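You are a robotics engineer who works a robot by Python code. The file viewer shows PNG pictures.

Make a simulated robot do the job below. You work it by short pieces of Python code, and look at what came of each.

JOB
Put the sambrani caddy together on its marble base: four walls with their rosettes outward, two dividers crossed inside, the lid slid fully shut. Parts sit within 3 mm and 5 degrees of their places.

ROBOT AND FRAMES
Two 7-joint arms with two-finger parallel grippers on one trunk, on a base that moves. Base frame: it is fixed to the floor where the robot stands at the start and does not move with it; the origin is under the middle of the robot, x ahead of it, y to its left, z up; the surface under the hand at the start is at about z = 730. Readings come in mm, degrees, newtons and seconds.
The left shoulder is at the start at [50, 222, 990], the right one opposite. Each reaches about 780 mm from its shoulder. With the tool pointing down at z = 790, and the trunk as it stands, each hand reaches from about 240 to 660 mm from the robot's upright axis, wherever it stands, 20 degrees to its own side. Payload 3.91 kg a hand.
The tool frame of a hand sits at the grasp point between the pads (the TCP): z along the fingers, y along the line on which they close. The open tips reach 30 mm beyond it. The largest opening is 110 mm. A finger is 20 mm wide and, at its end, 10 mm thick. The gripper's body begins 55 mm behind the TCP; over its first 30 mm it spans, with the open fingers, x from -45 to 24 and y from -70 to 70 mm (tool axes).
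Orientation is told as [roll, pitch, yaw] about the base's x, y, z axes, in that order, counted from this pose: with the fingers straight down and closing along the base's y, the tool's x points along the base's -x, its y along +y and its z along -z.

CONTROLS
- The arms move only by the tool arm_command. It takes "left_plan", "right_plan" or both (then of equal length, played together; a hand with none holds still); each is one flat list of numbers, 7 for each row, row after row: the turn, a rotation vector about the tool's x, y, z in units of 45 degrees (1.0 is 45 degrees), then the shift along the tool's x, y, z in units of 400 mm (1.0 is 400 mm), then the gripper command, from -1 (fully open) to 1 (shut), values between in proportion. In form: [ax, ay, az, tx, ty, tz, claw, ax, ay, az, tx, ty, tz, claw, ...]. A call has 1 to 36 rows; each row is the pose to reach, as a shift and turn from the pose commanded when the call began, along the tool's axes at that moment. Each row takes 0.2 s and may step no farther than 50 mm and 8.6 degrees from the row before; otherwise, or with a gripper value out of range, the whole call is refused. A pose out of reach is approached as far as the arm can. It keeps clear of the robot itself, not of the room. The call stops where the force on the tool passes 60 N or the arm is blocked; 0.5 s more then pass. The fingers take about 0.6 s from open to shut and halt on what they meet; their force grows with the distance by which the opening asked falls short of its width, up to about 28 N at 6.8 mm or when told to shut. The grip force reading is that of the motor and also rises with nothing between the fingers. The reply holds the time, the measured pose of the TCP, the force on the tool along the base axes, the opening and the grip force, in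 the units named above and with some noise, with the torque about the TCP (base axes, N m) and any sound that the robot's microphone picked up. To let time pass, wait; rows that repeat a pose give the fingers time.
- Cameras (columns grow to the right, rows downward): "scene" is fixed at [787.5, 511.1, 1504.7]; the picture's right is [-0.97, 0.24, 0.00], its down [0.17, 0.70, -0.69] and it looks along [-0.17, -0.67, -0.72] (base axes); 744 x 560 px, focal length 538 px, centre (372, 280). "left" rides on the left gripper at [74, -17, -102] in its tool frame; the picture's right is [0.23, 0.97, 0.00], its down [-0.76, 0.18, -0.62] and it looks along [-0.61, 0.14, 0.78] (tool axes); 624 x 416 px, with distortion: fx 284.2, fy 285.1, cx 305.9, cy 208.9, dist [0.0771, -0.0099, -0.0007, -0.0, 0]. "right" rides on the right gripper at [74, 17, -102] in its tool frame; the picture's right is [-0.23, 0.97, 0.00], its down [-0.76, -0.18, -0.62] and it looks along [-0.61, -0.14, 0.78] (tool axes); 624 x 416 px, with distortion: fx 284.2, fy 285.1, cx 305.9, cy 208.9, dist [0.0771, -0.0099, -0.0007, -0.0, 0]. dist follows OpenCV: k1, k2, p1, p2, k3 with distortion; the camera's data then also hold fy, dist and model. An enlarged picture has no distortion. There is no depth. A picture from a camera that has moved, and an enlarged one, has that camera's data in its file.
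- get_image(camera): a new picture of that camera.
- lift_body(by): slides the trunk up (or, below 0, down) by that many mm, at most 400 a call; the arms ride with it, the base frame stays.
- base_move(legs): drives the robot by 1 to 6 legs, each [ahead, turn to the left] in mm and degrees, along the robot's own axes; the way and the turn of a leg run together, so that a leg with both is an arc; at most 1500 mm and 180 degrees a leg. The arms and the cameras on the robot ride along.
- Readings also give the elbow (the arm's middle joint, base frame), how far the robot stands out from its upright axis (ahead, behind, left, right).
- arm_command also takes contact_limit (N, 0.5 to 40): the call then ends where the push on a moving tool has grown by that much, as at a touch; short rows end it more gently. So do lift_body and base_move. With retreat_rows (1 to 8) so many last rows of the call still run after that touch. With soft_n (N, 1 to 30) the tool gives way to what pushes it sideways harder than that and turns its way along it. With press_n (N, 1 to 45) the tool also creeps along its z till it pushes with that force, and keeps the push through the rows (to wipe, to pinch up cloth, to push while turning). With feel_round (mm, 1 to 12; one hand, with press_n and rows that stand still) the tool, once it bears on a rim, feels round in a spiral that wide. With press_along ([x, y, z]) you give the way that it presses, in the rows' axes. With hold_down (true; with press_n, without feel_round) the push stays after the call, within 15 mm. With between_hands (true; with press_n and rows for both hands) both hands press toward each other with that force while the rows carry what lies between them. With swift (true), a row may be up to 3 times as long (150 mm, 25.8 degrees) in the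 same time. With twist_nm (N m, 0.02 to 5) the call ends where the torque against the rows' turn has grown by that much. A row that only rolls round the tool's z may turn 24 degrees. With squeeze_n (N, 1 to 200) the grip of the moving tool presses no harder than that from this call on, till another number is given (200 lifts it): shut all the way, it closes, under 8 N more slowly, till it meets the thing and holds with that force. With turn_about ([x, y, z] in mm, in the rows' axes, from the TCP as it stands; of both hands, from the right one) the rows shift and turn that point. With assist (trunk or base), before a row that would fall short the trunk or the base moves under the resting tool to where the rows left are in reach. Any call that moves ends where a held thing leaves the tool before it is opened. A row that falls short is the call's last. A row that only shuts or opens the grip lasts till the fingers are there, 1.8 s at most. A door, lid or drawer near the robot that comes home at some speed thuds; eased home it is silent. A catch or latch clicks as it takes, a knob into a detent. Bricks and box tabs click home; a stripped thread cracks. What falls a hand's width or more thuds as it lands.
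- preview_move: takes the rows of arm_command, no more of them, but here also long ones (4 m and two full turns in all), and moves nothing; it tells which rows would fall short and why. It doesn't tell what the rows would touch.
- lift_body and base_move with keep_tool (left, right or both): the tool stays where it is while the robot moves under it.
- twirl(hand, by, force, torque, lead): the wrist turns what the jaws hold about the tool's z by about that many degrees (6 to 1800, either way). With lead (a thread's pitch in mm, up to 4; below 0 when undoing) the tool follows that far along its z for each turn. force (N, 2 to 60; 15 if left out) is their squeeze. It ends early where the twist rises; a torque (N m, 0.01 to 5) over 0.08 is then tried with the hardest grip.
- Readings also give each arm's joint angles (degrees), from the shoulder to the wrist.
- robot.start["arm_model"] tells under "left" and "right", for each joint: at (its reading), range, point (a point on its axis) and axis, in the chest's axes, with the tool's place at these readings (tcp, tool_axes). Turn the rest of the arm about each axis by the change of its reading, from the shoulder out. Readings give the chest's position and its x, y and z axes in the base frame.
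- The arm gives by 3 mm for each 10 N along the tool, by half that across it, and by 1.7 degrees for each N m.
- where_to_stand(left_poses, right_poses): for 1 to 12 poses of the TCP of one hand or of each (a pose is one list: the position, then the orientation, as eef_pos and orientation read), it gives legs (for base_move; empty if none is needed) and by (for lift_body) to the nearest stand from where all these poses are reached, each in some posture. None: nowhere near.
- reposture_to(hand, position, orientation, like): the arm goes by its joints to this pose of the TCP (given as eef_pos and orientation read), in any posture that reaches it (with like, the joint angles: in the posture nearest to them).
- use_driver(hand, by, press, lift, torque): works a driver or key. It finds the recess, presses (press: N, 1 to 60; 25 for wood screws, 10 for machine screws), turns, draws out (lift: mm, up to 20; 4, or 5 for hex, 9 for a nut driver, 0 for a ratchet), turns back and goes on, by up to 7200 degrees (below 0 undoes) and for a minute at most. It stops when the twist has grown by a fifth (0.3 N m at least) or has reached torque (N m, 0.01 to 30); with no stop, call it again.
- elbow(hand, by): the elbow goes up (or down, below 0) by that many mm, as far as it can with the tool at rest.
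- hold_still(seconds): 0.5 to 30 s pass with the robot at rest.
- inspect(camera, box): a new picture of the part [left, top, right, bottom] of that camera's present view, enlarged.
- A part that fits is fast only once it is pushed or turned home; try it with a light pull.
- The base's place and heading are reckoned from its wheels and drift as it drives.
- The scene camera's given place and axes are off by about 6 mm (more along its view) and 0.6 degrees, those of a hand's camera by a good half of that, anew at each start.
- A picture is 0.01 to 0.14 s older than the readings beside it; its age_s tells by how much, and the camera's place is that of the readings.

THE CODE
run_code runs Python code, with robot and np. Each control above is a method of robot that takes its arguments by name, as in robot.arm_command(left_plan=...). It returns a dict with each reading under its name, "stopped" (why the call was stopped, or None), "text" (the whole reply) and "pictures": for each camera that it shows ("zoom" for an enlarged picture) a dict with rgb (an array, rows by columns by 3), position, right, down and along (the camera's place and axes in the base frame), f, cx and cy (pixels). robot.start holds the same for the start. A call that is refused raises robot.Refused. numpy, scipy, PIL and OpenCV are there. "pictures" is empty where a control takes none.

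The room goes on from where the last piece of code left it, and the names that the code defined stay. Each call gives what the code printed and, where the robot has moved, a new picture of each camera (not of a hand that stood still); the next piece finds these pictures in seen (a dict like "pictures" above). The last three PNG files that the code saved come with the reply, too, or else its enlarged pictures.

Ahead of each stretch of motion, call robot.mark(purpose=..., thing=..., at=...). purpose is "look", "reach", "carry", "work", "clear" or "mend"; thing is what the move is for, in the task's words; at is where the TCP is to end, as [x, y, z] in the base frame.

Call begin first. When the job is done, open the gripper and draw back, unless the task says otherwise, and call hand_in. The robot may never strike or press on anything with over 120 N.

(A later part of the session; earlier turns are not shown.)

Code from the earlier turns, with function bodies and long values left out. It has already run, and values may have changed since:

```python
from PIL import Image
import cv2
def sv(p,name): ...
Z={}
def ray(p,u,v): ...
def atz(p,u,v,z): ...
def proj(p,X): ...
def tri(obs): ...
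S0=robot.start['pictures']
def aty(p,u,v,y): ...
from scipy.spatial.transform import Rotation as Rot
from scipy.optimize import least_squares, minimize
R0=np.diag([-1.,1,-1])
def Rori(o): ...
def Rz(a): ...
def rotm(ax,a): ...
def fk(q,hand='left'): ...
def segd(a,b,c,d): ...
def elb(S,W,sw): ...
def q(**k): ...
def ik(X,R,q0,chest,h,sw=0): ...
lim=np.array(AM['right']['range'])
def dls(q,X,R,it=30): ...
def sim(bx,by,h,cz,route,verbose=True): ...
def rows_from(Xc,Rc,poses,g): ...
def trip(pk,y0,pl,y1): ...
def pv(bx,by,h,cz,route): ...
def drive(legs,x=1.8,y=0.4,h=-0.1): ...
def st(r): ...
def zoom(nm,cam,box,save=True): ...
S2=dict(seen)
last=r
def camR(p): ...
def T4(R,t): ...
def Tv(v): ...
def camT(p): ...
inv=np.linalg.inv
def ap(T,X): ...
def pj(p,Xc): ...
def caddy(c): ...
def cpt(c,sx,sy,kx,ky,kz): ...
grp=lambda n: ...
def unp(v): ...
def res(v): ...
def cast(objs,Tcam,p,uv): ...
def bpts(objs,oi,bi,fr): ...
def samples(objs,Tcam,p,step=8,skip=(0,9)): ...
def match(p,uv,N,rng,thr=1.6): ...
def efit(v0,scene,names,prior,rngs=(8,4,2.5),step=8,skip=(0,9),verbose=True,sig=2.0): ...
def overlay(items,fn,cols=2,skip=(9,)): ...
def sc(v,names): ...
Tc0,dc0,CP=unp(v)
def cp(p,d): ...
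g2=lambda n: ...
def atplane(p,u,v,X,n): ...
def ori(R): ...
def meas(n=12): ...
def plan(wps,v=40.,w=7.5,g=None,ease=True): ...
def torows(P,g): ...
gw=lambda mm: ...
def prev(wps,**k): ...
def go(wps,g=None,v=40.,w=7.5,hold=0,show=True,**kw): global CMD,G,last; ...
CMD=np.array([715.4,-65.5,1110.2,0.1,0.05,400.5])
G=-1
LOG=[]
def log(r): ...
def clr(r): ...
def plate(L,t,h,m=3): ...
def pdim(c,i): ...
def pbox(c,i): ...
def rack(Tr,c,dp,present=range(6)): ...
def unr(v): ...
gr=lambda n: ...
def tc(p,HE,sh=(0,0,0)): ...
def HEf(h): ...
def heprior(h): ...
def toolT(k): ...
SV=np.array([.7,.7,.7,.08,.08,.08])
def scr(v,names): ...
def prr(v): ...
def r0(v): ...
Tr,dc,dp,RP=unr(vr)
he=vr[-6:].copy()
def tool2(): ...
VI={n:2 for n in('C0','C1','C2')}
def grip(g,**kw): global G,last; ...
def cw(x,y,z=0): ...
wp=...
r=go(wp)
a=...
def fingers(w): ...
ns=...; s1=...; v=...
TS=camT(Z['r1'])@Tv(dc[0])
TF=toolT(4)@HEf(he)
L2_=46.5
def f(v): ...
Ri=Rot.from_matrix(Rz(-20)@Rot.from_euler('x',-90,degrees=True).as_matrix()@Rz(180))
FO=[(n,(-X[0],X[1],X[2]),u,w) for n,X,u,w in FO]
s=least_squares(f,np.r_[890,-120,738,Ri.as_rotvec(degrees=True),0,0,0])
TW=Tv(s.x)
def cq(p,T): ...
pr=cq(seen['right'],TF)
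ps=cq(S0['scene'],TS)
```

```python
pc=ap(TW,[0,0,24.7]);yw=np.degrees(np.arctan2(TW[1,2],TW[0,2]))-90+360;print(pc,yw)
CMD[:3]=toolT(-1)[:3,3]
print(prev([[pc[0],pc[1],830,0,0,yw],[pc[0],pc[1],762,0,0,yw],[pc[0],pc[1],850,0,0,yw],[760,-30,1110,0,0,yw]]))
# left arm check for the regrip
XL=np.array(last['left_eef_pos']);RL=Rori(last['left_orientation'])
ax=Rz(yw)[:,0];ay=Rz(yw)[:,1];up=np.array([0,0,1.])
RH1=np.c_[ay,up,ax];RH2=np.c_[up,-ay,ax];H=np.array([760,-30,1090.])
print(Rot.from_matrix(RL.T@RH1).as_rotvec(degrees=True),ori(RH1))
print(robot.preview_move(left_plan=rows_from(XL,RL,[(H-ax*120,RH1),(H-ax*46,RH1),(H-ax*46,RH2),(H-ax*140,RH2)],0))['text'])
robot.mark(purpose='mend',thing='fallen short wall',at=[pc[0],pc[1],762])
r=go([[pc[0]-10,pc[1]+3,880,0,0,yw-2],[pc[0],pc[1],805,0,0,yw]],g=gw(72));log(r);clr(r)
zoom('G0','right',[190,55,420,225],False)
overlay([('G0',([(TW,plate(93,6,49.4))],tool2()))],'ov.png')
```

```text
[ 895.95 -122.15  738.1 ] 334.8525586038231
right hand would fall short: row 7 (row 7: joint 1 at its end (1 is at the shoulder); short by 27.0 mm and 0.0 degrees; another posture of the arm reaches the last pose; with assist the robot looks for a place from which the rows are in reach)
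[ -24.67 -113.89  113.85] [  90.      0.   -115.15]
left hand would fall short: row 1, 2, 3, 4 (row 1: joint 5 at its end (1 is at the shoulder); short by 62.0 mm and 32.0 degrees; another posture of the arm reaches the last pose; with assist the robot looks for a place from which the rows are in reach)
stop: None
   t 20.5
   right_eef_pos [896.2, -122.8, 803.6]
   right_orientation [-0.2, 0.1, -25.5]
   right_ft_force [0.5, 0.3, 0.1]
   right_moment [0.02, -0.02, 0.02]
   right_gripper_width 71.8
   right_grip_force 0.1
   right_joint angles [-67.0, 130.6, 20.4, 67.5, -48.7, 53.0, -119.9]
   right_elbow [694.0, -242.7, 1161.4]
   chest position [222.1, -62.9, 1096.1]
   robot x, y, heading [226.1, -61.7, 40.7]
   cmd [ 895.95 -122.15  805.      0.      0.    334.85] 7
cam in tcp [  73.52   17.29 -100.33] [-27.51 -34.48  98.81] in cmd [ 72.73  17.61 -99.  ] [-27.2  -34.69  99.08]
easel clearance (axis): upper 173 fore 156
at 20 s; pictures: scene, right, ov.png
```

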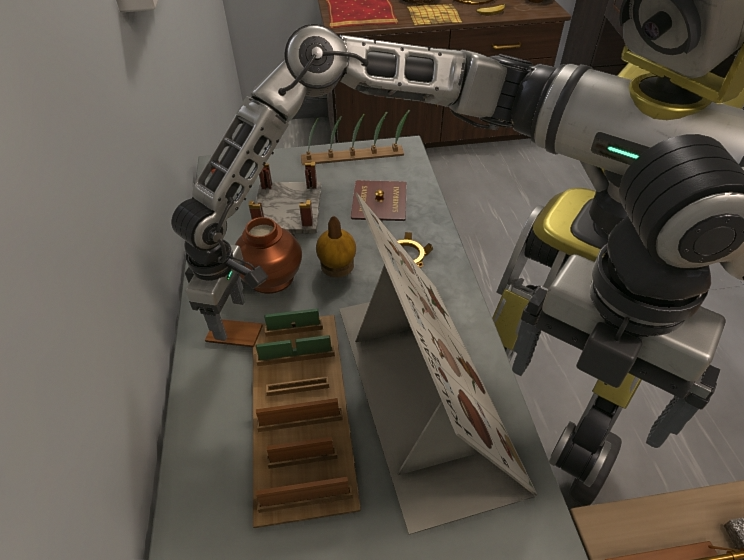

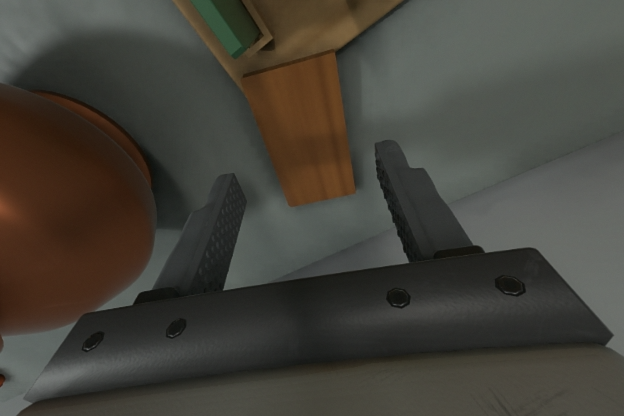

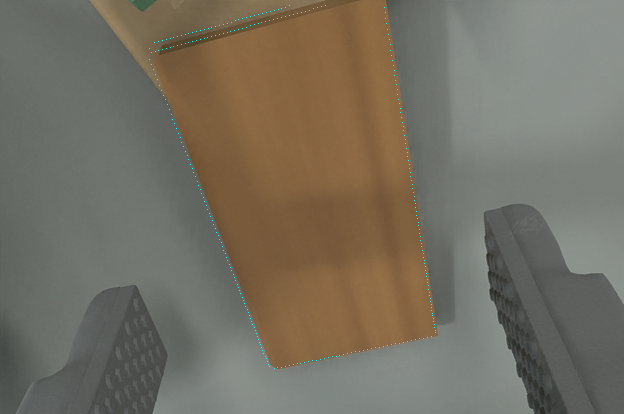

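```python
zoom('G0','right',[160,35,440,220],False);VI.update(G0=5,F0=4)
def s2(v,names):
    o=[(TW@Tv(v[:6]),plate(93,6,v[6]))]
    return [(o,{'G0':toolT(5)@Tv(v[7:13])@HEf(he),'F0':toolT(4)@Tv(v[13:19])@HEf(he),'F1':TS@Tv(v[19:25])}[n]) for n in names]
v0=np.zeros(25);v0[6]=49;v0[19:22]=s.x[6:9]
v=efit(v0,s2,['G0','F0','F1'],lambda v:np.r_[v[:6]/3,v[7:13]/SV,v[13:19]/SV/2,v[19:25]/SV/3],rngs=(12,8,5,3,2));print(v)
overlay(list(zip(['G0','F0'],s2(v,['G0','F0']))),'ov.png')
TW2=TW@Tv(v[:6]);hW=v[6]
for X in [(46.5,-3,hW),(46.5,-3,0),(-46.5,-3,hW),(-46.5,-3,0),(0,0,hW/2)]:print(X,ap(TW2,X),ap(inv(toolT(5))@TW2,X))
print(np.degrees(np.arctan2(TW2[1,2],TW2[0,2]))-90)
print(prev([[pc[0],pc[1],762,0,0,yw]]))
```

```text
{'G0': (149, 149, 0.11), 'F0': (135, 141, 0.29), 'F1': (224, 226, 0.15)}
[-0.84 -0.63  0.24 -0.11  0.14 -0.17 49.61  0.26 -0.19 -0.23 -0.   -0.01 -0.01 -0.48  0.43  1.04 -0.06 -0.02 -0.01 -0.86  0.21 -1.09  0.04 -0.01 -0.05]
(46.5, -3, np.float64(49.61060098112277)) [865.02 -79.97 737.99] [46.67 25.15 64.77]
(46.5, -3, 0) [ 844.05 -124.92  739.04] [ 46.23 -24.45  63.84]
(-46.5, -3, np.float64(49.61060098112277)) [ 948.91 -119.3   729.88] [-45.99  25.83  72.7 ]
(-46.5, -3, 0) [ 927.94 -164.24  730.92] [-46.43 -23.77  71.78]
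(0, 0, np.float64(24.805300490561386)) [ 896.74 -122.16  737.44] [-0.14  0.75 65.28]
-25.012871367698196
right hand would fall short: row 2, 3 (row 2: joint 1 at its end (1 is at the shoulder); short by 16.0 mm and 0.0 degrees; another posture of the arm reaches the last pose; with assist the robot looks for a place from which the rows are in reach)
at 20 s; pictures: scene, ov.png
```

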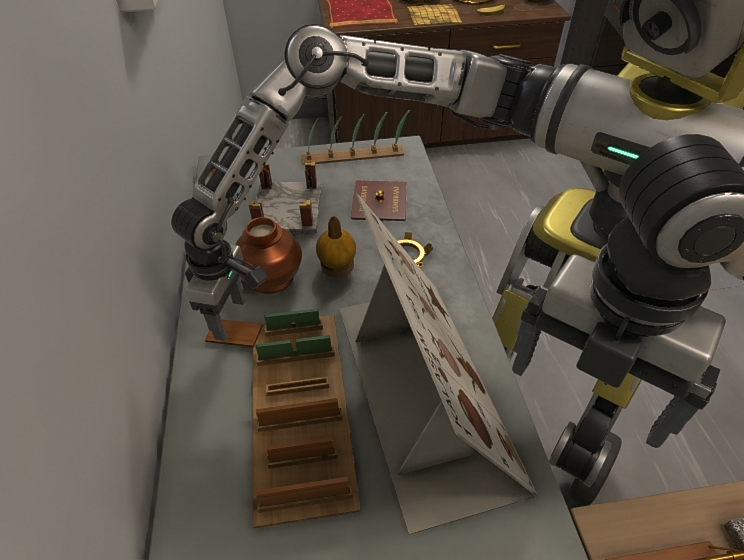

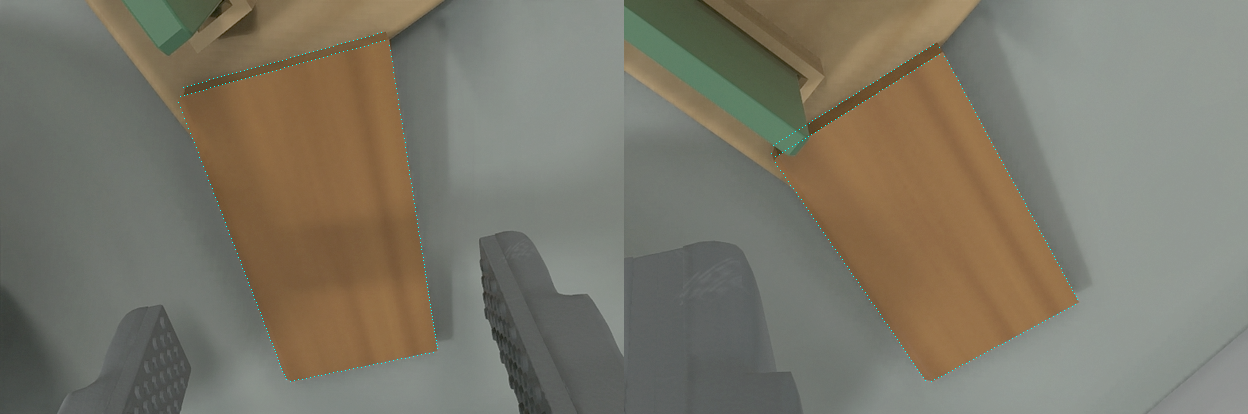

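```python
r=robot.lift_body(by=-41,contact_limit=5);st(r);CMD[2]-=41;log(r)
def inhand_flat(nm):
    zoom(nm,'right',[130,50,470,277],False)
    Tb=inv(toolT(-1))@TW2 if inhand_flat.T is None else inhand_flat.T
    s=lambda v,names:[([(Tb@Tv(v),plate(93,6,49.6)),(np.eye(4),fingers(last['right_gripper_width']))],HEf(he))]
    v=efit(np.zeros(6),s,[nm],lambda v:v/4,rngs=(12,8,5,3,2),step=5);T=Tb@Tv(v)
    print('centre in tool',ap(T,[0,0,24.8]),'axes',np.round(T[:3,:3].T,3).tolist());overlay([(nm,s(v,0)[0])],'ov.png');return T
inhand_flat.T=None;last=r
T=inhand_flat('H0')
```

```text
stop: None
   t 23.8
   right_eef_pos [896.3, -122.5, 762.8]
   right_orientation [-0.2, 0.1, -25.5]
   right_ft_force [-0.5, 0.9, -0.6]
   right_moment [-0.02, 0.01, 0.03]
   right_gripper_width 71.8
   right_grip_force 0.0
   right_joint angles [-67.0, 130.5, 20.3, 67.6, -48.7, 53.0, -119.9]
   right_elbow [690.7, -244.2, 1114.2]
   chest position [221.7, -64.1, 1056.0]
   robot x, y, heading [226.1, -61.7, 40.7]
cam in tcp [  75.04   17.45 -101.53] [-27.34 -34.49  98.75] in cmd [  74.28   18.1  -100.4 ] [-27.03 -34.7   99.02]
{'H0': (231, 232, 0.05)}
centre in tool [-0.52  1.13 24.85] axes [[0.996, -0.007, -0.084], [-0.084, 0.029, -0.996], [0.009, 1.0, 0.028]]
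at 24 s; pictures: scene, right, left, ov.png
```

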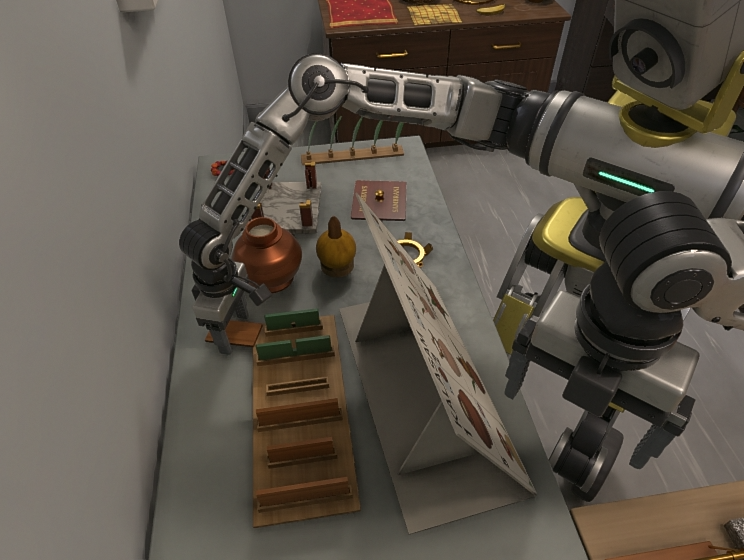

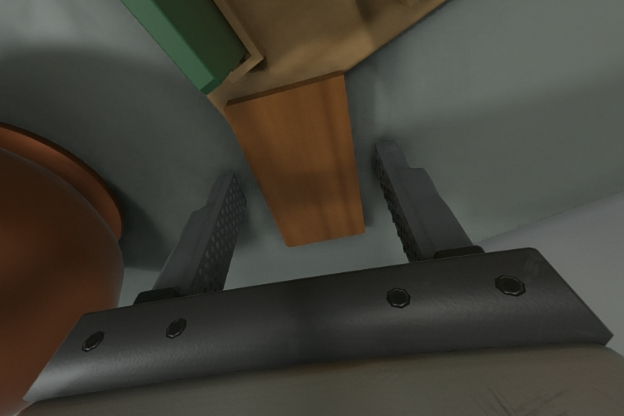

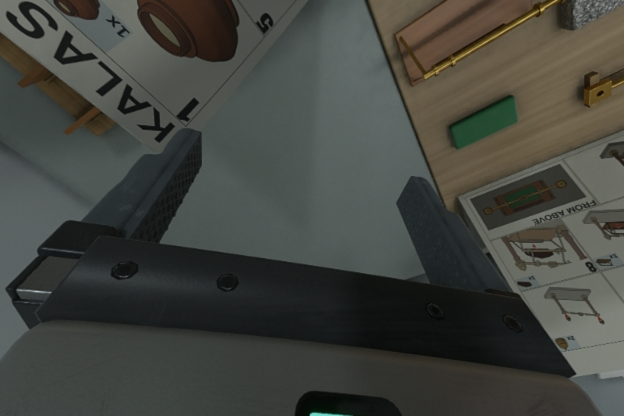

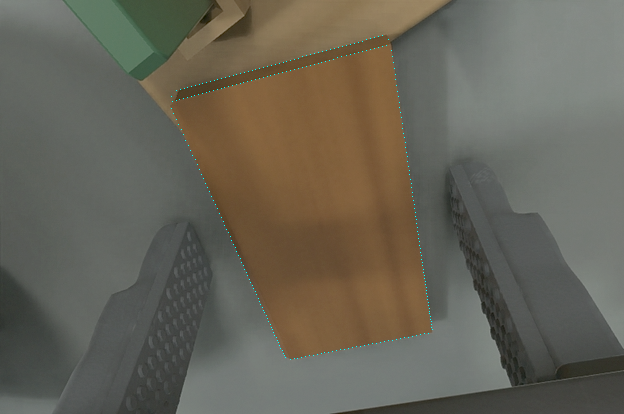

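```python
r=grip(1,squeeze_n=15);inhand_flat.T=T4(np.eye(3),[0,-1.1,0])@T;T=inhand_flat('H1');inhand_flat.T=T
r=go([[CMD[0],CMD[1],CMD[2]+12,*CMD[3:]]]);log(r);T=inhand_flat('H2');inhand_flat.T=T
r=robot.hold_still(seconds=1.0);st(r);T=inhand_flat('H3');inhand_flat.T=T
```

```text
stop: None
   t 25.2
   right_eef_pos [896.4, -122.3, 762.9]
   right_orientation [-0.2, 0.1, -25.2]
   right_ft_force [0.3, 0.4, 0.2]
   right_moment [-0.01, -0.02, -0.04]
   right_gripper_width 49.3
   right_grip_force 13.6
   right_joint angles [-67.0, 130.5, 20.4, 67.6, -48.8, 53.0, -120.2]
   right_elbow [690.7, -244.2, 1114.2]
   chest position [221.7, -64.1, 1056.0]
   robot x, y, heading [226.1, -61.7, 40.7]
{'H1': (208, 209, 0.06)}
centre in tool [-0.54  0.35 24.8 ] axes [[0.996, -0.001, -0.085], [-0.085, 0.031, -0.996], [0.004, 1.0, 0.031]]
stop: None
   t 25.8
   right_eef_pos [895.7, -121.7, 775.1]
   right_orientation [-0.1, 0.1, -25.2]
   right_ft_force [0.0, -0.1, -0.3]
   right_moment [0.01, -0.02, -0.02]
   right_gripper_width 49.3
   right_grip_force 13.0
   right_joint angles [-64.6, 130.2, 19.8, 68.5, -49.2, 54.2, -119.8]
   right_elbow [690.6, -248.4, 1122.9]
   chest position [221.5, -64.1, 1056.0]
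   robot x, y, heading [226.1, -61.7, 40.7]
   cmd [ 895.95 -122.15  776.      0.      0.    334.85] 1
cam in tcp [  72.76   17.39 -101.4 ] [-27.35 -34.49  98.7 ] in cmd [  72.99   17.93 -100.6 ] [-27.18 -34.52  98.73]
{'H2': (208, 209, 0.07)}
centre in tool [-0.55  0.35 24.84] axes [[0.996, -0.001, -0.085], [-0.085, 0.032, -0.996], [0.004, 0.999, 0.032]]
stop: None
   t 26.8
   right_eef_pos [895.2, -123.0, 774.1]
   right_orientation [-0.2, 0.1, -25.2]
   right_ft_force [0.5, 0.9, 0.2]
   right_moment [-0.03, -0.02, 0.01]
   right_gripper_width 49.3
   right_grip_force 13.4
   right_joint angles [-64.7, 130.3, 19.8, 68.4, -49.2, 54.2, -119.8]
   right_elbow [690.6, -248.4, 1122.9]
   chest position [221.7, -64.1, 1056.0]
   robot x, y, heading [226.1, -61.7, 40.7]
{'H3': (209, 210, 0.08)}
centre in tool [-0.55  0.34 24.84] axes [[0.996, -0.001, -0.085], [-0.085, 0.032, -0.996], [0.004, 0.999, 0.031]]
at 27 s; pictures: scene, right, ov.png
```

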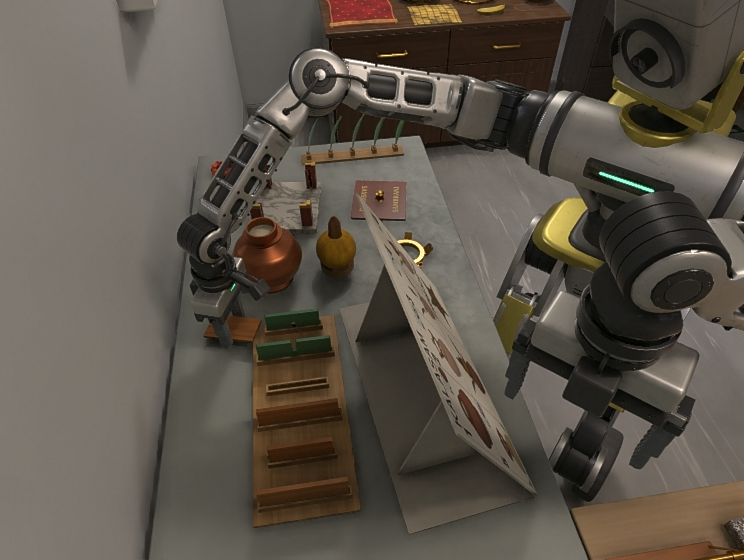

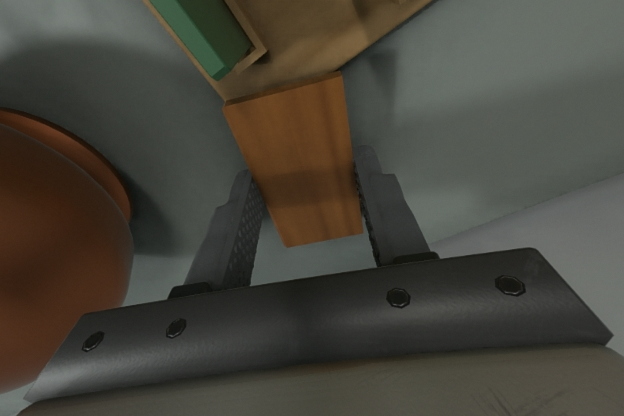

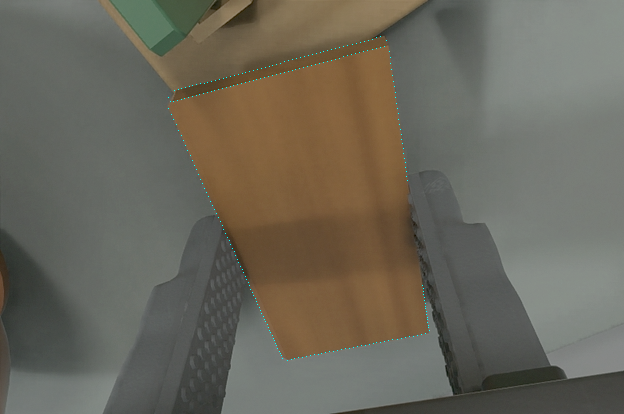

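```python
TH=T.copy()
ch=np.array(r['chest position']);CA=np.array(r['chest axes']);qL=np.array(r['left_joint angles']);XL=np.array(r['left_eef_pos']);RL=Rori(r['left_orientation']);print(XL,qL)
def fkw(q,hand):
    x,R,pts,_=fk(q,hand);return x@CA+ch,CA.T@R,pts@CA+ch
def ikw(X,R,q0,hand,qref=None):
    qref=q0 if qref is None else qref
    def f(q):
        x,r,_=fkw(q,hand);return np.r_[x-X,200*Rot.from_matrix(r@R.T).as_rotvec(),0.01*(q-qref)*[1,1,1,1,.3,.3,.3]]
    s=least_squares(f,np.clip(q0,lim[:,0]+6,lim[:,1]-6),bounds=(lim[:,0]+5,lim[:,1]-5));return s.x,np.linalg.norm(s.fun[:6])
for psi,H in [(-25,(770,0,1090)),(-10,(770,30,1090))]:
    H=np.array(H,float);ax=Rz(psi)[:,0];ay=Rz(psi)[:,1]
    for sg in(1,-1):
        RH1=np.c_[sg*ay,sg*up,ax];RH2=np.c_[sg*up,-sg*ay,ax]
        for q5,q6,q7 in[(-77,20,-90),(-77,20,90),(0,20,0),(-150,20,150),(0,-20,0),(-150,20,0)]:
            q1,e=ikw(H-ax*46,RH1,np.r_[qL[:4],q5,q6,q7],'left',qL)
            if e<1:
                q2,e2=ikw(H-ax*46,RH2,q1,'left');print(psi,sg,q1,q2[4:],round(e2,1),fkw(q1,'left')[2][3])
    print(prev([[890,-118,860,0,0,335],[800,-30,1060,0,0,360+psi],[H[0],H[1],H[2]+25,0,0,360+psi],[H[0],H[1],H[2]+70,0,0,360+psi]]))
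```

```text
[ 550.2  320.4 1073.3] [ 110.4   15.3  -82.    64.6  -77.1  110.2 -127. ]
-25 1 [ 92.72  -1.36 -86.44  89.67   9.96 -25.92  -8.05] [  1.51 -25.16 -80.49] 0.0 [ 358.6   309.5  1071.31]
-25 1 [ 92.72  -1.36 -86.44  89.67   9.95 -25.92  -8.04] [  1.51 -25.16 -80.49] 0.0 [ 358.6   309.5  1071.31]
-25 1 [ 92.72  -1.36 -86.43  89.67   9.96 -25.92  -8.05] [  1.51 -25.16 -80.49] 0.0 [ 358.6   309.5  1071.31]
-25 1 [  76.51   -4.76  -69.95   89.66 -156.2    31.1   137.31] [-159.     29.35   55.73] 0.0 [363.05 291.67 993.8 ]
-25 1 [ 92.72  -1.36 -86.44  89.67   9.96 -25.92  -8.04] [  1.51 -25.16 -80.49] 0.0 [ 358.6   309.5  1071.31]
-25 1 [  76.51   -4.76  -69.95   89.66 -156.19   31.1   137.31] [-159.     29.35   55.73] 0.0 [363.06 291.67 993.8 ]
-25 -1 [ 104.77   -1.89  -98.67   89.67   -4.1   -25.27 -159.04] [ -36.83  -37.37 -167.  ] 12.4 [ 353.51  301.76 1128.72]
-25 -1 [ 81.93  -3.08 -75.47  89.67  20.07 -28.91 148.2 ] [ 13.84 -26.73  73.4 ] 0.0 [ 361.92  301.37 1019.35]
-25 -1 [ 104.77   -1.89  -98.67   89.67   -4.1   -25.27 -159.04] [ -36.83  -37.37 -167.  ] 12.4 [ 353.51  301.76 1128.72]
-25 -1 [  80.74   -3.4   -74.25   89.66 -159.     29.35  -34.28] [-159.     29.35 -124.28] 0.0 [ 362.2   299.57 1013.7 ]
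-25 -1 [ 104.77   -1.89  -98.67   89.67   -4.1   -25.27 -159.04] [ -36.83  -37.37 -167.  ] 12.4 [ 353.51  301.76 1128.72]
-25 -1 [  80.74   -3.4   -74.25   89.66 -159.     29.35  -34.28] [-159.     29.35 -124.28] 0.0 [ 362.2   299.57 1013.7 ]
every row is in reach
-10 1 [ 93.38  -3.25 -86.75  94.01   6.2  -47.03  -3.83] [  6.   -46.4  -85.78] 0.0 [ 364.04  301.21 1074.54]
-10 1 [ 93.38  -3.25 -86.75  94.01   6.2  -47.03  -3.83] [  6.   -46.4  -85.78] 0.0 [ 364.04  301.21 1074.54]
-10 1 [ 93.38  -3.25 -86.75  94.01   6.2  -47.03  -3.83] [  6.   -46.4  -85.78] 0.0 [ 364.04  301.21 1074.54]
-10 -1 [ 83.49  -4.6  -77.8   94.01   6.26 -48.15 162.33] [  6.27 -47.51  80.19] 0.0 [ 366.94  295.1  1026.7 ]
-10 -1 [ 105.25   -3.7   -97.52   94.01    5.64  -45.75 -167.  ] [ -24.7   -35.74 -167.  ] 43.3 [ 358.27  293.46 1131.24]
-10 -1 [ 105.25   -3.7   -97.52   94.01    5.64  -45.75 -167.  ] [ -24.7   -35.74 -167.  ] 43.3 [ 358.27  293.46 1131.24]
every row is in reach
at 27 s; pictures: scene
```

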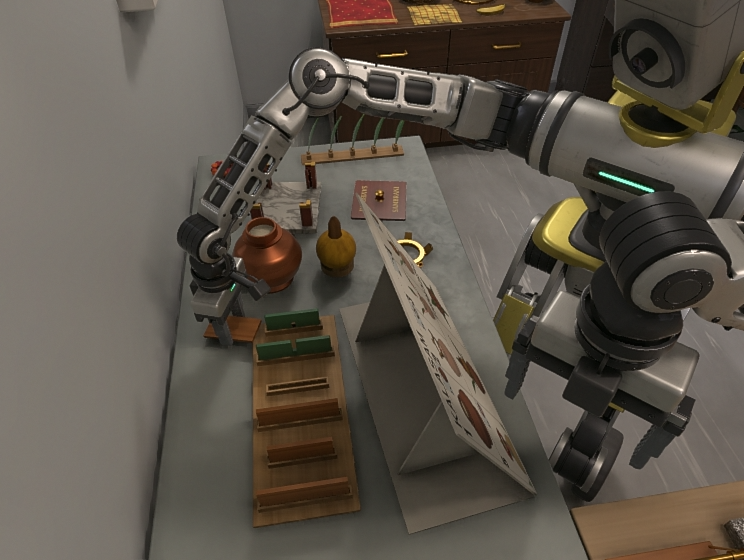

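```python
def Tcmd(c=None):
    c=CMD if c is None else np.array(c,float);return T4(Rori(c[3:]),c[:3])
HR=[772,0,1132,0,0,335]
Tp=Tcmd(HR)@TH
def leftpose(Tp,d):
    z=-Tp[:3,0];x=Tp[:3,2];return ap(Tp,[d,0,24.8]),np.c_[x,np.cross(z,x),z]
X1,R1=leftpose(Tp,112)
q1,e=ikw(X1,R1,np.array([92.7,-1.4,-86.4,89.7,10,-26,-8]),'left',np.r_[qL[:4],10,-26,-8]);print(X1,q1,e)
PR=plan([[893,-120,860,0,0,335],[810,-40,1060,0,0,335],HR],v=19);n=len(PR);print(n)
hp=np.array([[x,y,z] for x in(-45,24) for y in(-70,70) for z in(-55,-110)]+[[x,y,30] for x in(-10,10) for y in(-65,65)]+[[100,-17,-102],[85,-17,-80],[0,0,-190]])
PLf=[];x0,r0_,_=fkw(qL,'left');xe,re_,_=fkw(q1,'left')
u=np.cumsum(np.minimum(1,np.minimum(np.arange(1,n+1),np.arange(n,0,-1))*0.45));u/=u[-1]
for s_ in u:
    x,R_,pts=fkw(qL+(q1-qL)*s_,'left');x=x+(XL-x0)*(1-s_);PLf.append((x,R_))
    W=hp@R_.T+x
    if len(PLf)>1: print(x,'minz %.0f'%W[:,2].min(),'step %.0f %.1f'%(np.linalg.norm(x-PLf[-2][0]),np.degrees(Rot.from_matrix(R_@PLf[-2][1].T).magnitude())))
PLf[-1]=(X1,R1)
rl=rows_from(XL,RL,PLf,gw(30));rr=torows(PR,1)
print(robot.preview_move(left_plan=rl,right_plan=rr)['text'])
print(robot.preview_move(left_plan=rows_from(XL,RL,PLf+[leftpose(Tp,80),leftpose(Tp,46)],gw(30)),right_plan=torows(np.r_[PR,PR[-1:],PR[-1:]],1))['text'])
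```

```text
[ 671.45   47.13 1116.65] [104.31   9.85 -89.3  104.02  23.8  -29.1   -6.2 ] 0.0010803993024164351
23
[ 570.75  283.15 1068.1 ] minz 1028 step 29 6.5
[ 583.33  254.13 1067.27] minz 1020 step 32 7.6
[ 593.69  224.72 1069.01] minz 1016 step 31 7.9
[ 601.98  195.64 1073.24] minz 1016 step 31 8.3
[ 608.44  167.58 1079.74] minz 1019 step 30 8.6
[ 613.41  141.15 1088.24] minz 1027 step 28 9.0
[ 617.27  116.86 1098.35] minz 1038 step 27 9.4
[ 620.42   95.13 1109.61] minz 1053 step 25 9.7
[ 623.24   76.24 1121.49] minz 1072 step 22 10.0
[ 626.09   60.38 1133.42] minz 1090 step 20 10.3
[ 629.26   47.59 1144.79] minz 1102 step 17 10.6
[ 632.96   37.83 1155.01] minz 1116 step 15 10.8
[ 637.29   30.95 1163.47] minz 1117 step 12 11.0
[ 642.24   26.71 1169.64] minz 1109 step 9 11.2
[ 647.68   24.84 1173.04] minz 1100 step 7 11.3
[ 653.39   25.   1173.32] minz 1090 step 6 11.4
[ 659.02   26.86 1170.19] minz 1081 step 7 11.4
[ 664.16   30.08 1163.53] minz 1074 step 9 11.4
[ 668.34   34.36 1153.35] minz 1068 step 12 11.4
[ 671.04   39.42 1139.78] minz 1063 step 15 11.3
[ 671.79   44.47 1124.93] minz 1056 step 16 10.1
[ 671.45   47.13 1116.65] minz 1049 step 9 5.0
every row is in reach
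every row is in reach
at 27 s; pictures: scene
```

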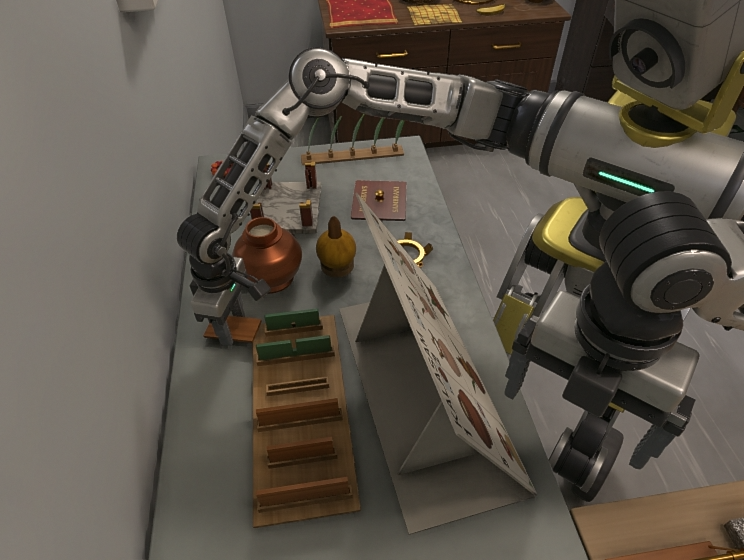

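```python
ss=np.linspace(0,1,200);FF=[fkw(qL+(q1-qL)*s_,'left') for s_ in ss]
ang=np.r_[0,np.cumsum([np.degrees(Rot.from_matrix(FF[i+1][1]@FF[i][1].T).magnitude()) for i in range(199)])]
n=29;u=np.cumsum(np.minimum(1,np.minimum(np.arange(1,n+1),np.arange(n,0,-1))*0.5));u/=u[-1]
PLf=[]
for a in u:
    s_=np.interp(a*ang[-1],ang,ss);x,R_,_=fkw(qL+(q1-qL)*s_,'left');x=x+(XL-x0)*(1-s_);x[2]=XL[2]+(X1[2]-XL[2])*(1-(1-a)**2);PLf.append((x,R_))
PLf[-1]=(X1,R1);PR2=np.r_[PR,np.repeat(PR[-1:],n-len(PR),0)]
hr=np.r_[hp*[1,-1,1],[[47,25,22],[47,-25,22]]]
print([int(np.linalg.norm((hp@R_.T+x)[:,None]-ap(Tcmd(p),hr)[None],axis=2).min()) for (x,R_),p in zip(PLf,PR2)],[int((hp@R_.T+x)[:,2].min()) for x,R_ in PLf])
rl=rows_from(XL,RL,PLf,gw(30));rr=torows(PR2,1)
t=robot.preview_move(left_plan=rl,right_plan=rr)['text'];print(t)
def stl(r):
    for k in ('left_eef_pos','left_orientation','left_ft_force','left_gripper_width','left_grip_force','left_joint angles','left_elbow'): print('  ',k,r[k])
if 'every row' in t:
    robot.mark(purpose='mend',thing='fallen short wall',at=HR[:3])
    r=robot.arm_command(left_plan=rl,right_plan=rr);last=r;CMD=PR2[-1].copy();XL,RL=X1,R1;st(r);stl(r);log(r);print(X1,ori(R1))
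```

```text
[414, 378, 345, 315, 287, 262, 236, 211, 186, 162, 138, 116, 95, 75, 60, 53, 52, 57, 63, 47, 35, 37, 45, 50, 55, 47, 39, 35, 35] [1040, 1035, 1032, 1029, 1028, 1028, 1029, 1032, 1037, 1043, 1050, 1058, 1060, 1063, 1068, 1065, 1056, 1048, 1041, 1034, 1028, 1025, 1025, 1026, 1029, 1035, 1041, 1049, 1049]
every row is in reach
stop: None
   t 33.0
   right_eef_pos [771.7, -0.1, 1130.1]
   right_orientation [-0.1, 0.0, -25.1]
   right_ft_force [-0.9, 0.0, -0.2]
   right_moment [0.0, 0.01, -0.01]
   right_gripper_width 49.3
   right_grip_force 13.2
   right_joint angles [-30.3, 144.0, 40.4, 72.3, -46.3, 99.2, -95.4]
   right_elbow [615.6, -234.5, 1260.3]
   chest position [220.4, -64.3, 1054.5]
   robot x, y, heading [226.1, -61.7, 40.7]
   left_eef_pos [671.0, 47.8, 1115.2]
   left_orientation [85.2, -1.9, -114.7]
   left_ft_force [0.5, 0.2, 0.2]
   left_gripper_width 30.2
   left_grip_force 0.1
   left_joint angles [116.4, 8.9, -100.8, 104.0, 10.6, -25.3, 19.2]
   left_elbow [301.4, 333.6, 1184.9]
cam in tcp [  72.37   17.82 -102.63] [-27.4  -34.66  98.71] in cmd [  72.57   17.91 -100.7 ] [-27.31 -34.77  98.77]
[ 671.45   47.13 1116.65] [  85.14   -1.8  -114.79]
at 33 s; pictures: scene, right, left
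```

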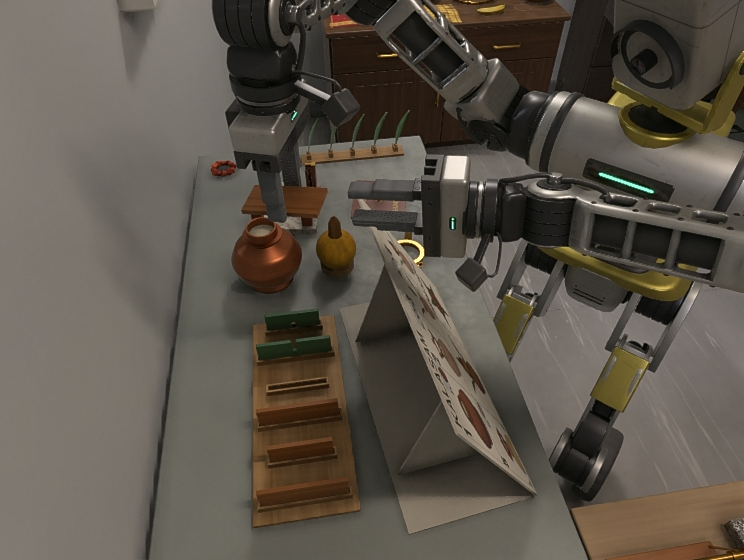

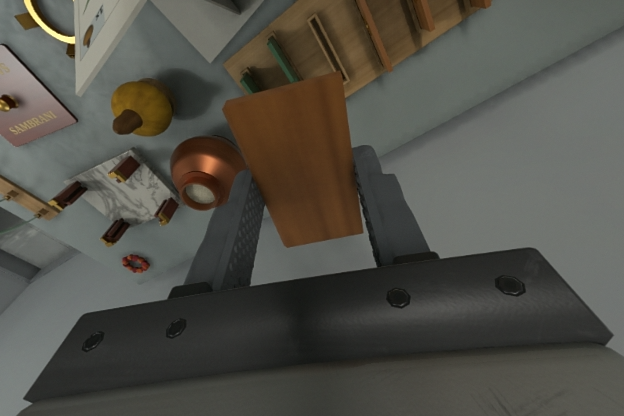

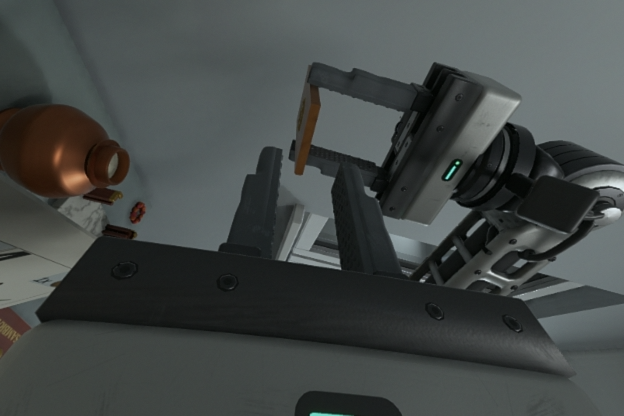

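```python
zoom('I0','right',[40,135,205,255],False);zoom('I1','right',[290,0,500,100],False);VI.update(I0=len(LOG)-1,I1=len(LOG)-1)
T=inhand_flat('H4');TH=T
def gol(poses,g,n,right=None,**kw):
    global XL,RL,last,CMD,G
    X,R=poses;u=np.cumsum(np.minimum(1,np.minimum(np.arange(1,n+1),np.arange(n,0,-1))*0.5));u/=u[-1]
    rv=Rot.from_matrix(RL.T@R).as_rotvec()
    P=[(XL+(X-XL)*a,RL@Rot.from_rotvec(rv*a).as_matrix()) for a in u]
    r=robot.arm_command(left_plan=rows_from(XL,RL,P,g),**kw);last=r;print(r['stopped']);stl(r)
    XL,RL=(X,R) if not r['stopped'] else (np.array(r['left_eef_pos']),Rori(r['left_orientation']))
    return r
X2,R2=leftpose(Tp,48)
robot.mark(purpose='mend',thing='fallen short wall',at=[float(x) for x in X2])
r=gol((X2,R2),gw(16),4);print(r['right_eef_pos'],r['right_ft_force'])
zoom('J0','left',[225,95,405,265]);zoom('J1','scene',[225,160,345,250])
```

```text
{'H4': (189, 199, 0.12)}
centre in tool [-0.55  0.32 24.87] axes [[0.996, -0.001, -0.084], [-0.084, 0.032, -0.996], [0.004, 1.0, 0.031]]
None
   left_eef_pos [728.1, 20.3, 1109.9]
   left_orientation [85.1, -1.9, -114.8]
   left_ft_force [0.5, -0.3, 0.6]
   left_gripper_width 16.0
   left_grip_force 0.0
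   left_joint angles [113.9, -2.6, -101.2, 87.7, 11.5, -20.7, 17.9]
   left_elbow [343.2, 290.0, 1169.8]
[771.8, -0.1, 1130.1] [0.1, -0.3, 0.5]
at 34 s; pictures: scene, left, ov.png, J0.png, J1.png
```

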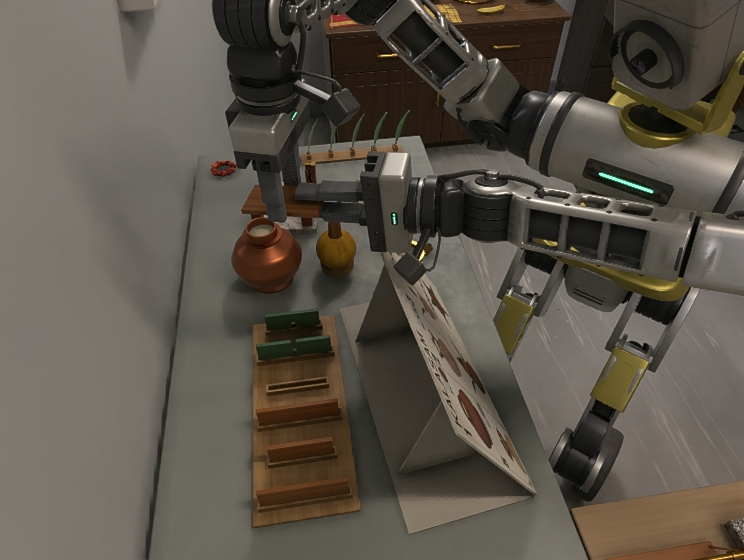

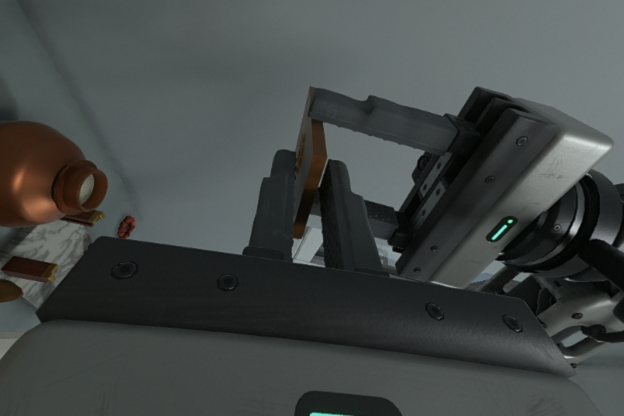

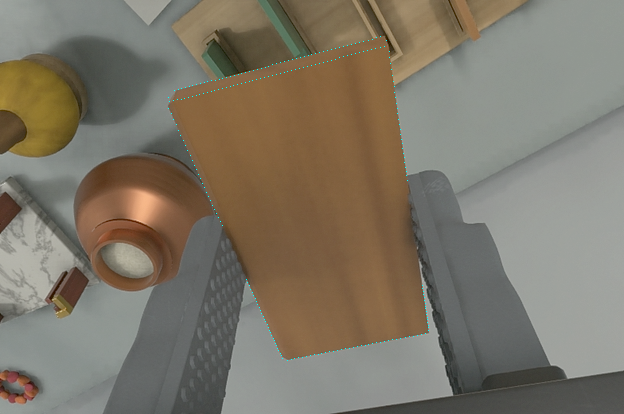

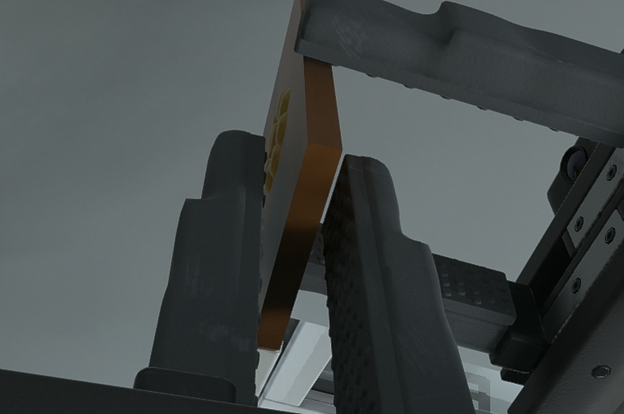

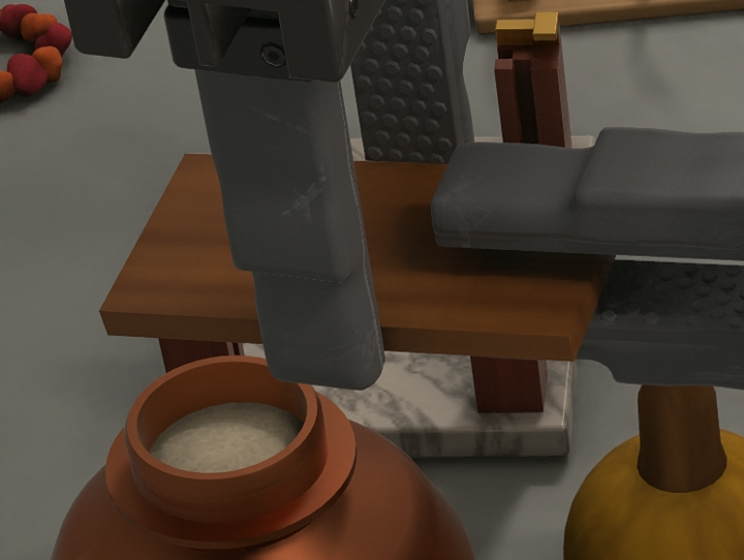

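```python
r=robot.arm_command(left_plan=[0,0,0,0,0,0,1],squeeze_n=18);stl(r);print(r['right_ft_force'],r['right_gripper_width'])
assert 3<r['left_gripper_width']<8
r=grip(gw(68))
zoom('J2','left',[225,75,405,245],False)
TLp=inv(T4(RL,XL))@Tp
ax=Rz(335)[:,0];pcn=np.array([772,0,1107.])
Rp=np.c_[-ax,np.cross(up,-ax),up];Tp2=T4(Rp,pcn-up*24.8);TL2=Tp2@inv(TLp)
n=13;u=np.cumsum(np.minimum(1,np.minimum(np.arange(1,n+1)*0.35,np.arange(n,0,-1)*0.5)));u/=u[-1]
rv=Rot.from_matrix(RL.T@TL2[:3,:3]).as_rotvec()
PLf=[(XL+(TL2[:3,3]-XL)*a,RL@Rot.from_rotvec(rv*a).as_matrix()) for a in u]
PR2=np.array([CMD+[0,0,min(44,z),0,0,0] for z in [12,28,40]+[44]*(n-3)])
gs=[gw(68)]*3+[gw(26)]*(n-3)
rl=rows_from(XL,RL,PLf,1);rr=torows(PR2,gs)
t=robot.preview_move(left_plan=rl,right_plan=rr)['text'];print(t)
if 'every row' in t:
    r=robot.arm_command(left_plan=rl,right_plan=rr);last=r;CMD=PR2[-1].copy();G=gw(26);XL,RL=PLf[-1];st(r);stl(r);log(r)
    zoom('K0','right',[150,30,450,230],False)
    overlay([('K0',([(Tp2,plate(93,6,49.6))],tool2()))],'ov.png')
```

```text
left_eef_pos [728.0, 20.3, 1109.9]
   left_orientation [85.1, -1.8, -114.8]
   left_ft_force [-0.8, 0.5, -0.8]
   left_gripper_width 5.3
   left_grip_force 17.1
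   left_joint angles [113.9, -2.6, -101.2, 87.7, 11.5, -20.7, 17.9]
   left_elbow [343.2, 290.0, 1169.8]
[0.9, 0.5, 2.5] 49.3
stop: None
   t 35.9
   right_eef_pos [771.5, 0.3, 1131.0]
   right_orientation [0.0, -0.1, -25.0]
   right_ft_force [-0.7, 0.0, 0.6]
   right_moment [0.0, 0.0, 0.01]
   right_gripper_width 68.0
   right_grip_force 0.0
   right_joint angles [-30.3, 144.0, 40.3, 72.5, -46.3, 99.1, -95.4]
   right_elbow [615.2, -236.9, 1262.4]
   chest position [220.5, -64.3, 1054.5]
   robot x, y, heading [226.1, -61.7, 40.7]
every row is in reach
stop: None
   t 39.1
   right_eef_pos [771.2, -0.2, 1173.5]
   right_orientation [0.0, 0.0, -25.0]
   right_ft_force [0.2, -1.0, -0.5]
   right_moment [0.0, 0.0, 0.01]
   right_gripper_width 25.2
   right_grip_force 0.0
   right_joint angles [-31.4, 146.7, 45.2, 62.9, -47.1, 107.1, -97.4]
   right_elbow [614.2, -221.4, 1266.7]
   chest position [220.4, -64.3, 1054.4]
   robot x, y, heading [226.1, -61.7, 40.7]
   left_eef_pos [727.6, 21.6, 1107.5]
   left_orientation [-129.1, 89.8, 26.0]
   left_ft_force [0.1, -1.2, 0.1]
   left_gripper_width 5.3
   left_grip_force 17.2
   left_joint angles [130.6, -10.4, -122.0, 88.9, -25.0, -30.5, -14.7]
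   left_elbow [335.0, 231.1, 1235.7]
cam in tcp [  73.75   18.79 -102.  ] [-27.45 -34.61  98.81] in cmd [ 74.39  18.27 -99.5 ] [-27.45 -34.61  98.81]
at 39 s; pictures: scene, right, left, ov.png
```

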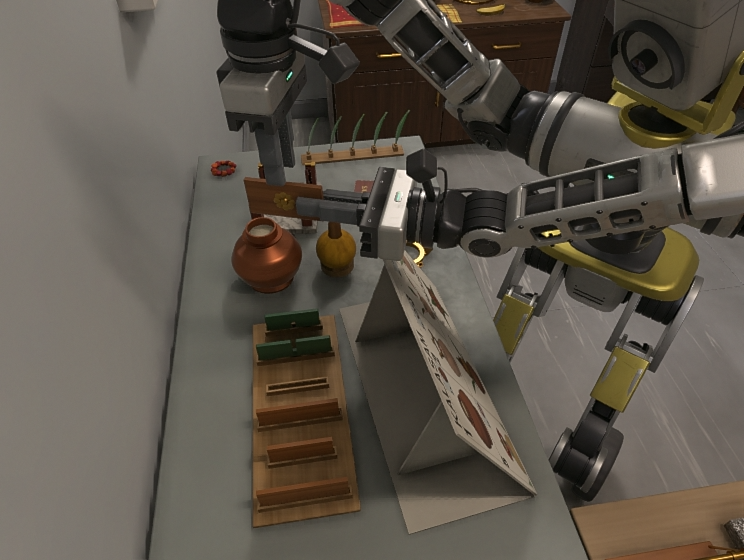

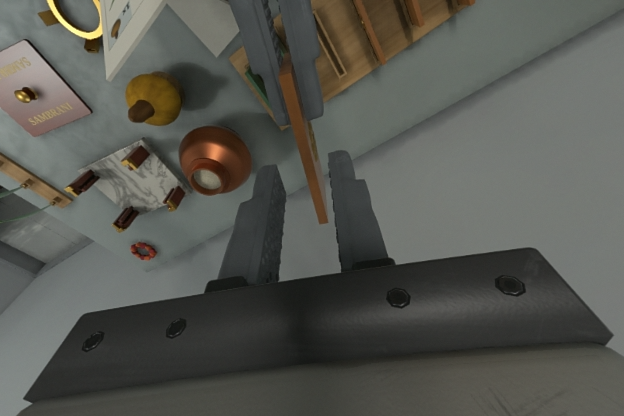

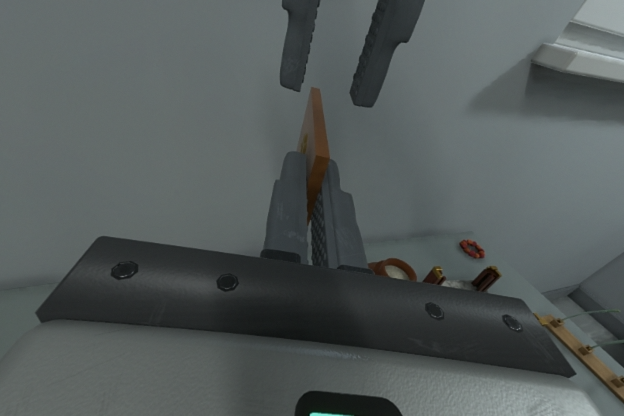

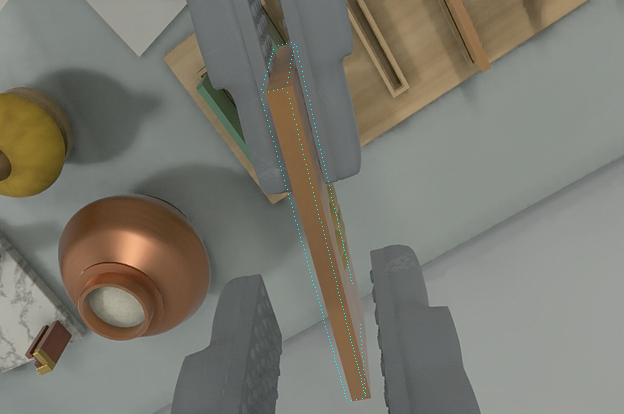

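```python
def fit_plate(nms,Tb,B,w,sig=(3,3,3,2,2,2),rngs=(10,6,4,2),show=True):
    s=lambda v,names:[([(Tb@Tv(v),B),(np.eye(4),fingers(w))],HEf(he)) for n in names]
    v=efit(np.zeros(6),s,nms,lambda v:v/np.array(sig),rngs=rngs,step=5)
    if show: overlay(list(zip(nms,s(v,nms))),'ovp.png')
    return Tb@Tv(v)
def topbox(L,h): return np.array([[-L/2,L/2,-3,3,0,h,3]],float)   # frame at the top edge's middle, z down, like the tool
def v6(T): return np.r_[T[:3,3],Rot.from_matrix(T[:3,:3]).as_rotvec(degrees=True)]
Tb=inv(toolT(-1))@T4(Rori([0,0,335]),pcn+[0,0,24.8])@Tv([0,1,0,0,0,0])
T=fit_plate(['K0'],Tb,topbox(93,12),25,sig=(3,3,2,.3,1,1));print(v6(T))
Tw=toolT(-1)@T;tg=ap(Tw,[-23,0,-6]);print(tg,ori(Tw[:3,:3]))
CMD[:3]=toolT(-1)[:3,3]
robot.mark(purpose='mend',thing='fallen short wall',at=[float(x) for x in tg])
r=go([[tg[0]-2,tg[1]+1,1165,0,0,335],[*tg,0,0,335]],g=gw(18),v=20);log(r)
zoom('K1','right',[130,5,470,250],False)
T=fit_plate(['K1'],inv(toolT(-1))@Tw,topbox(93,12),18,sig=(3,3,2,.3,1,1));print(v6(T))
```

```text
{'K0': (183, 206, 0.09)}
[-0.26  1.24 40.83 -0.11  0.32 -0.18]
[ 793.32   -8.17 1138.55] [  0.12   0.31 -24.87]
stop: None
   t 40.4
   right_eef_pos [790.6, -8.9, 1140.0]
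   right_orientation [0.1, 0.0, -25.0]
   right_ft_force [0.4, 0.0, -0.1]
   right_moment [-0.04, 0.02, 0.01]
   right_gripper_width 17.7
   right_grip_force 0.0
   right_joint angles [-33.2, 143.3, 43.3, 66.1, -49.3, 102.8, -98.9]
   right_elbow [622.7, -231.4, 1250.7]
   chest position [220.5, -64.3, 1054.4]
   robot x, y, heading [226.1, -61.7, 40.7]
   cmd [ 793.32   -8.17 1138.55    0.      0.    335.  ] 4
cam in tcp [  72.62   17.95 -100.87] [-27.28 -34.64  98.79] in cmd [  74.77   15.97 -102.35] [-27.35 -34.56  98.82]
{'K1': (203, 221, 0.14)}
[22.4   1.15  6.43 -0.25  0.77 -0.06]
at 40 s; pictures: scene, right, left, ovp.png
```

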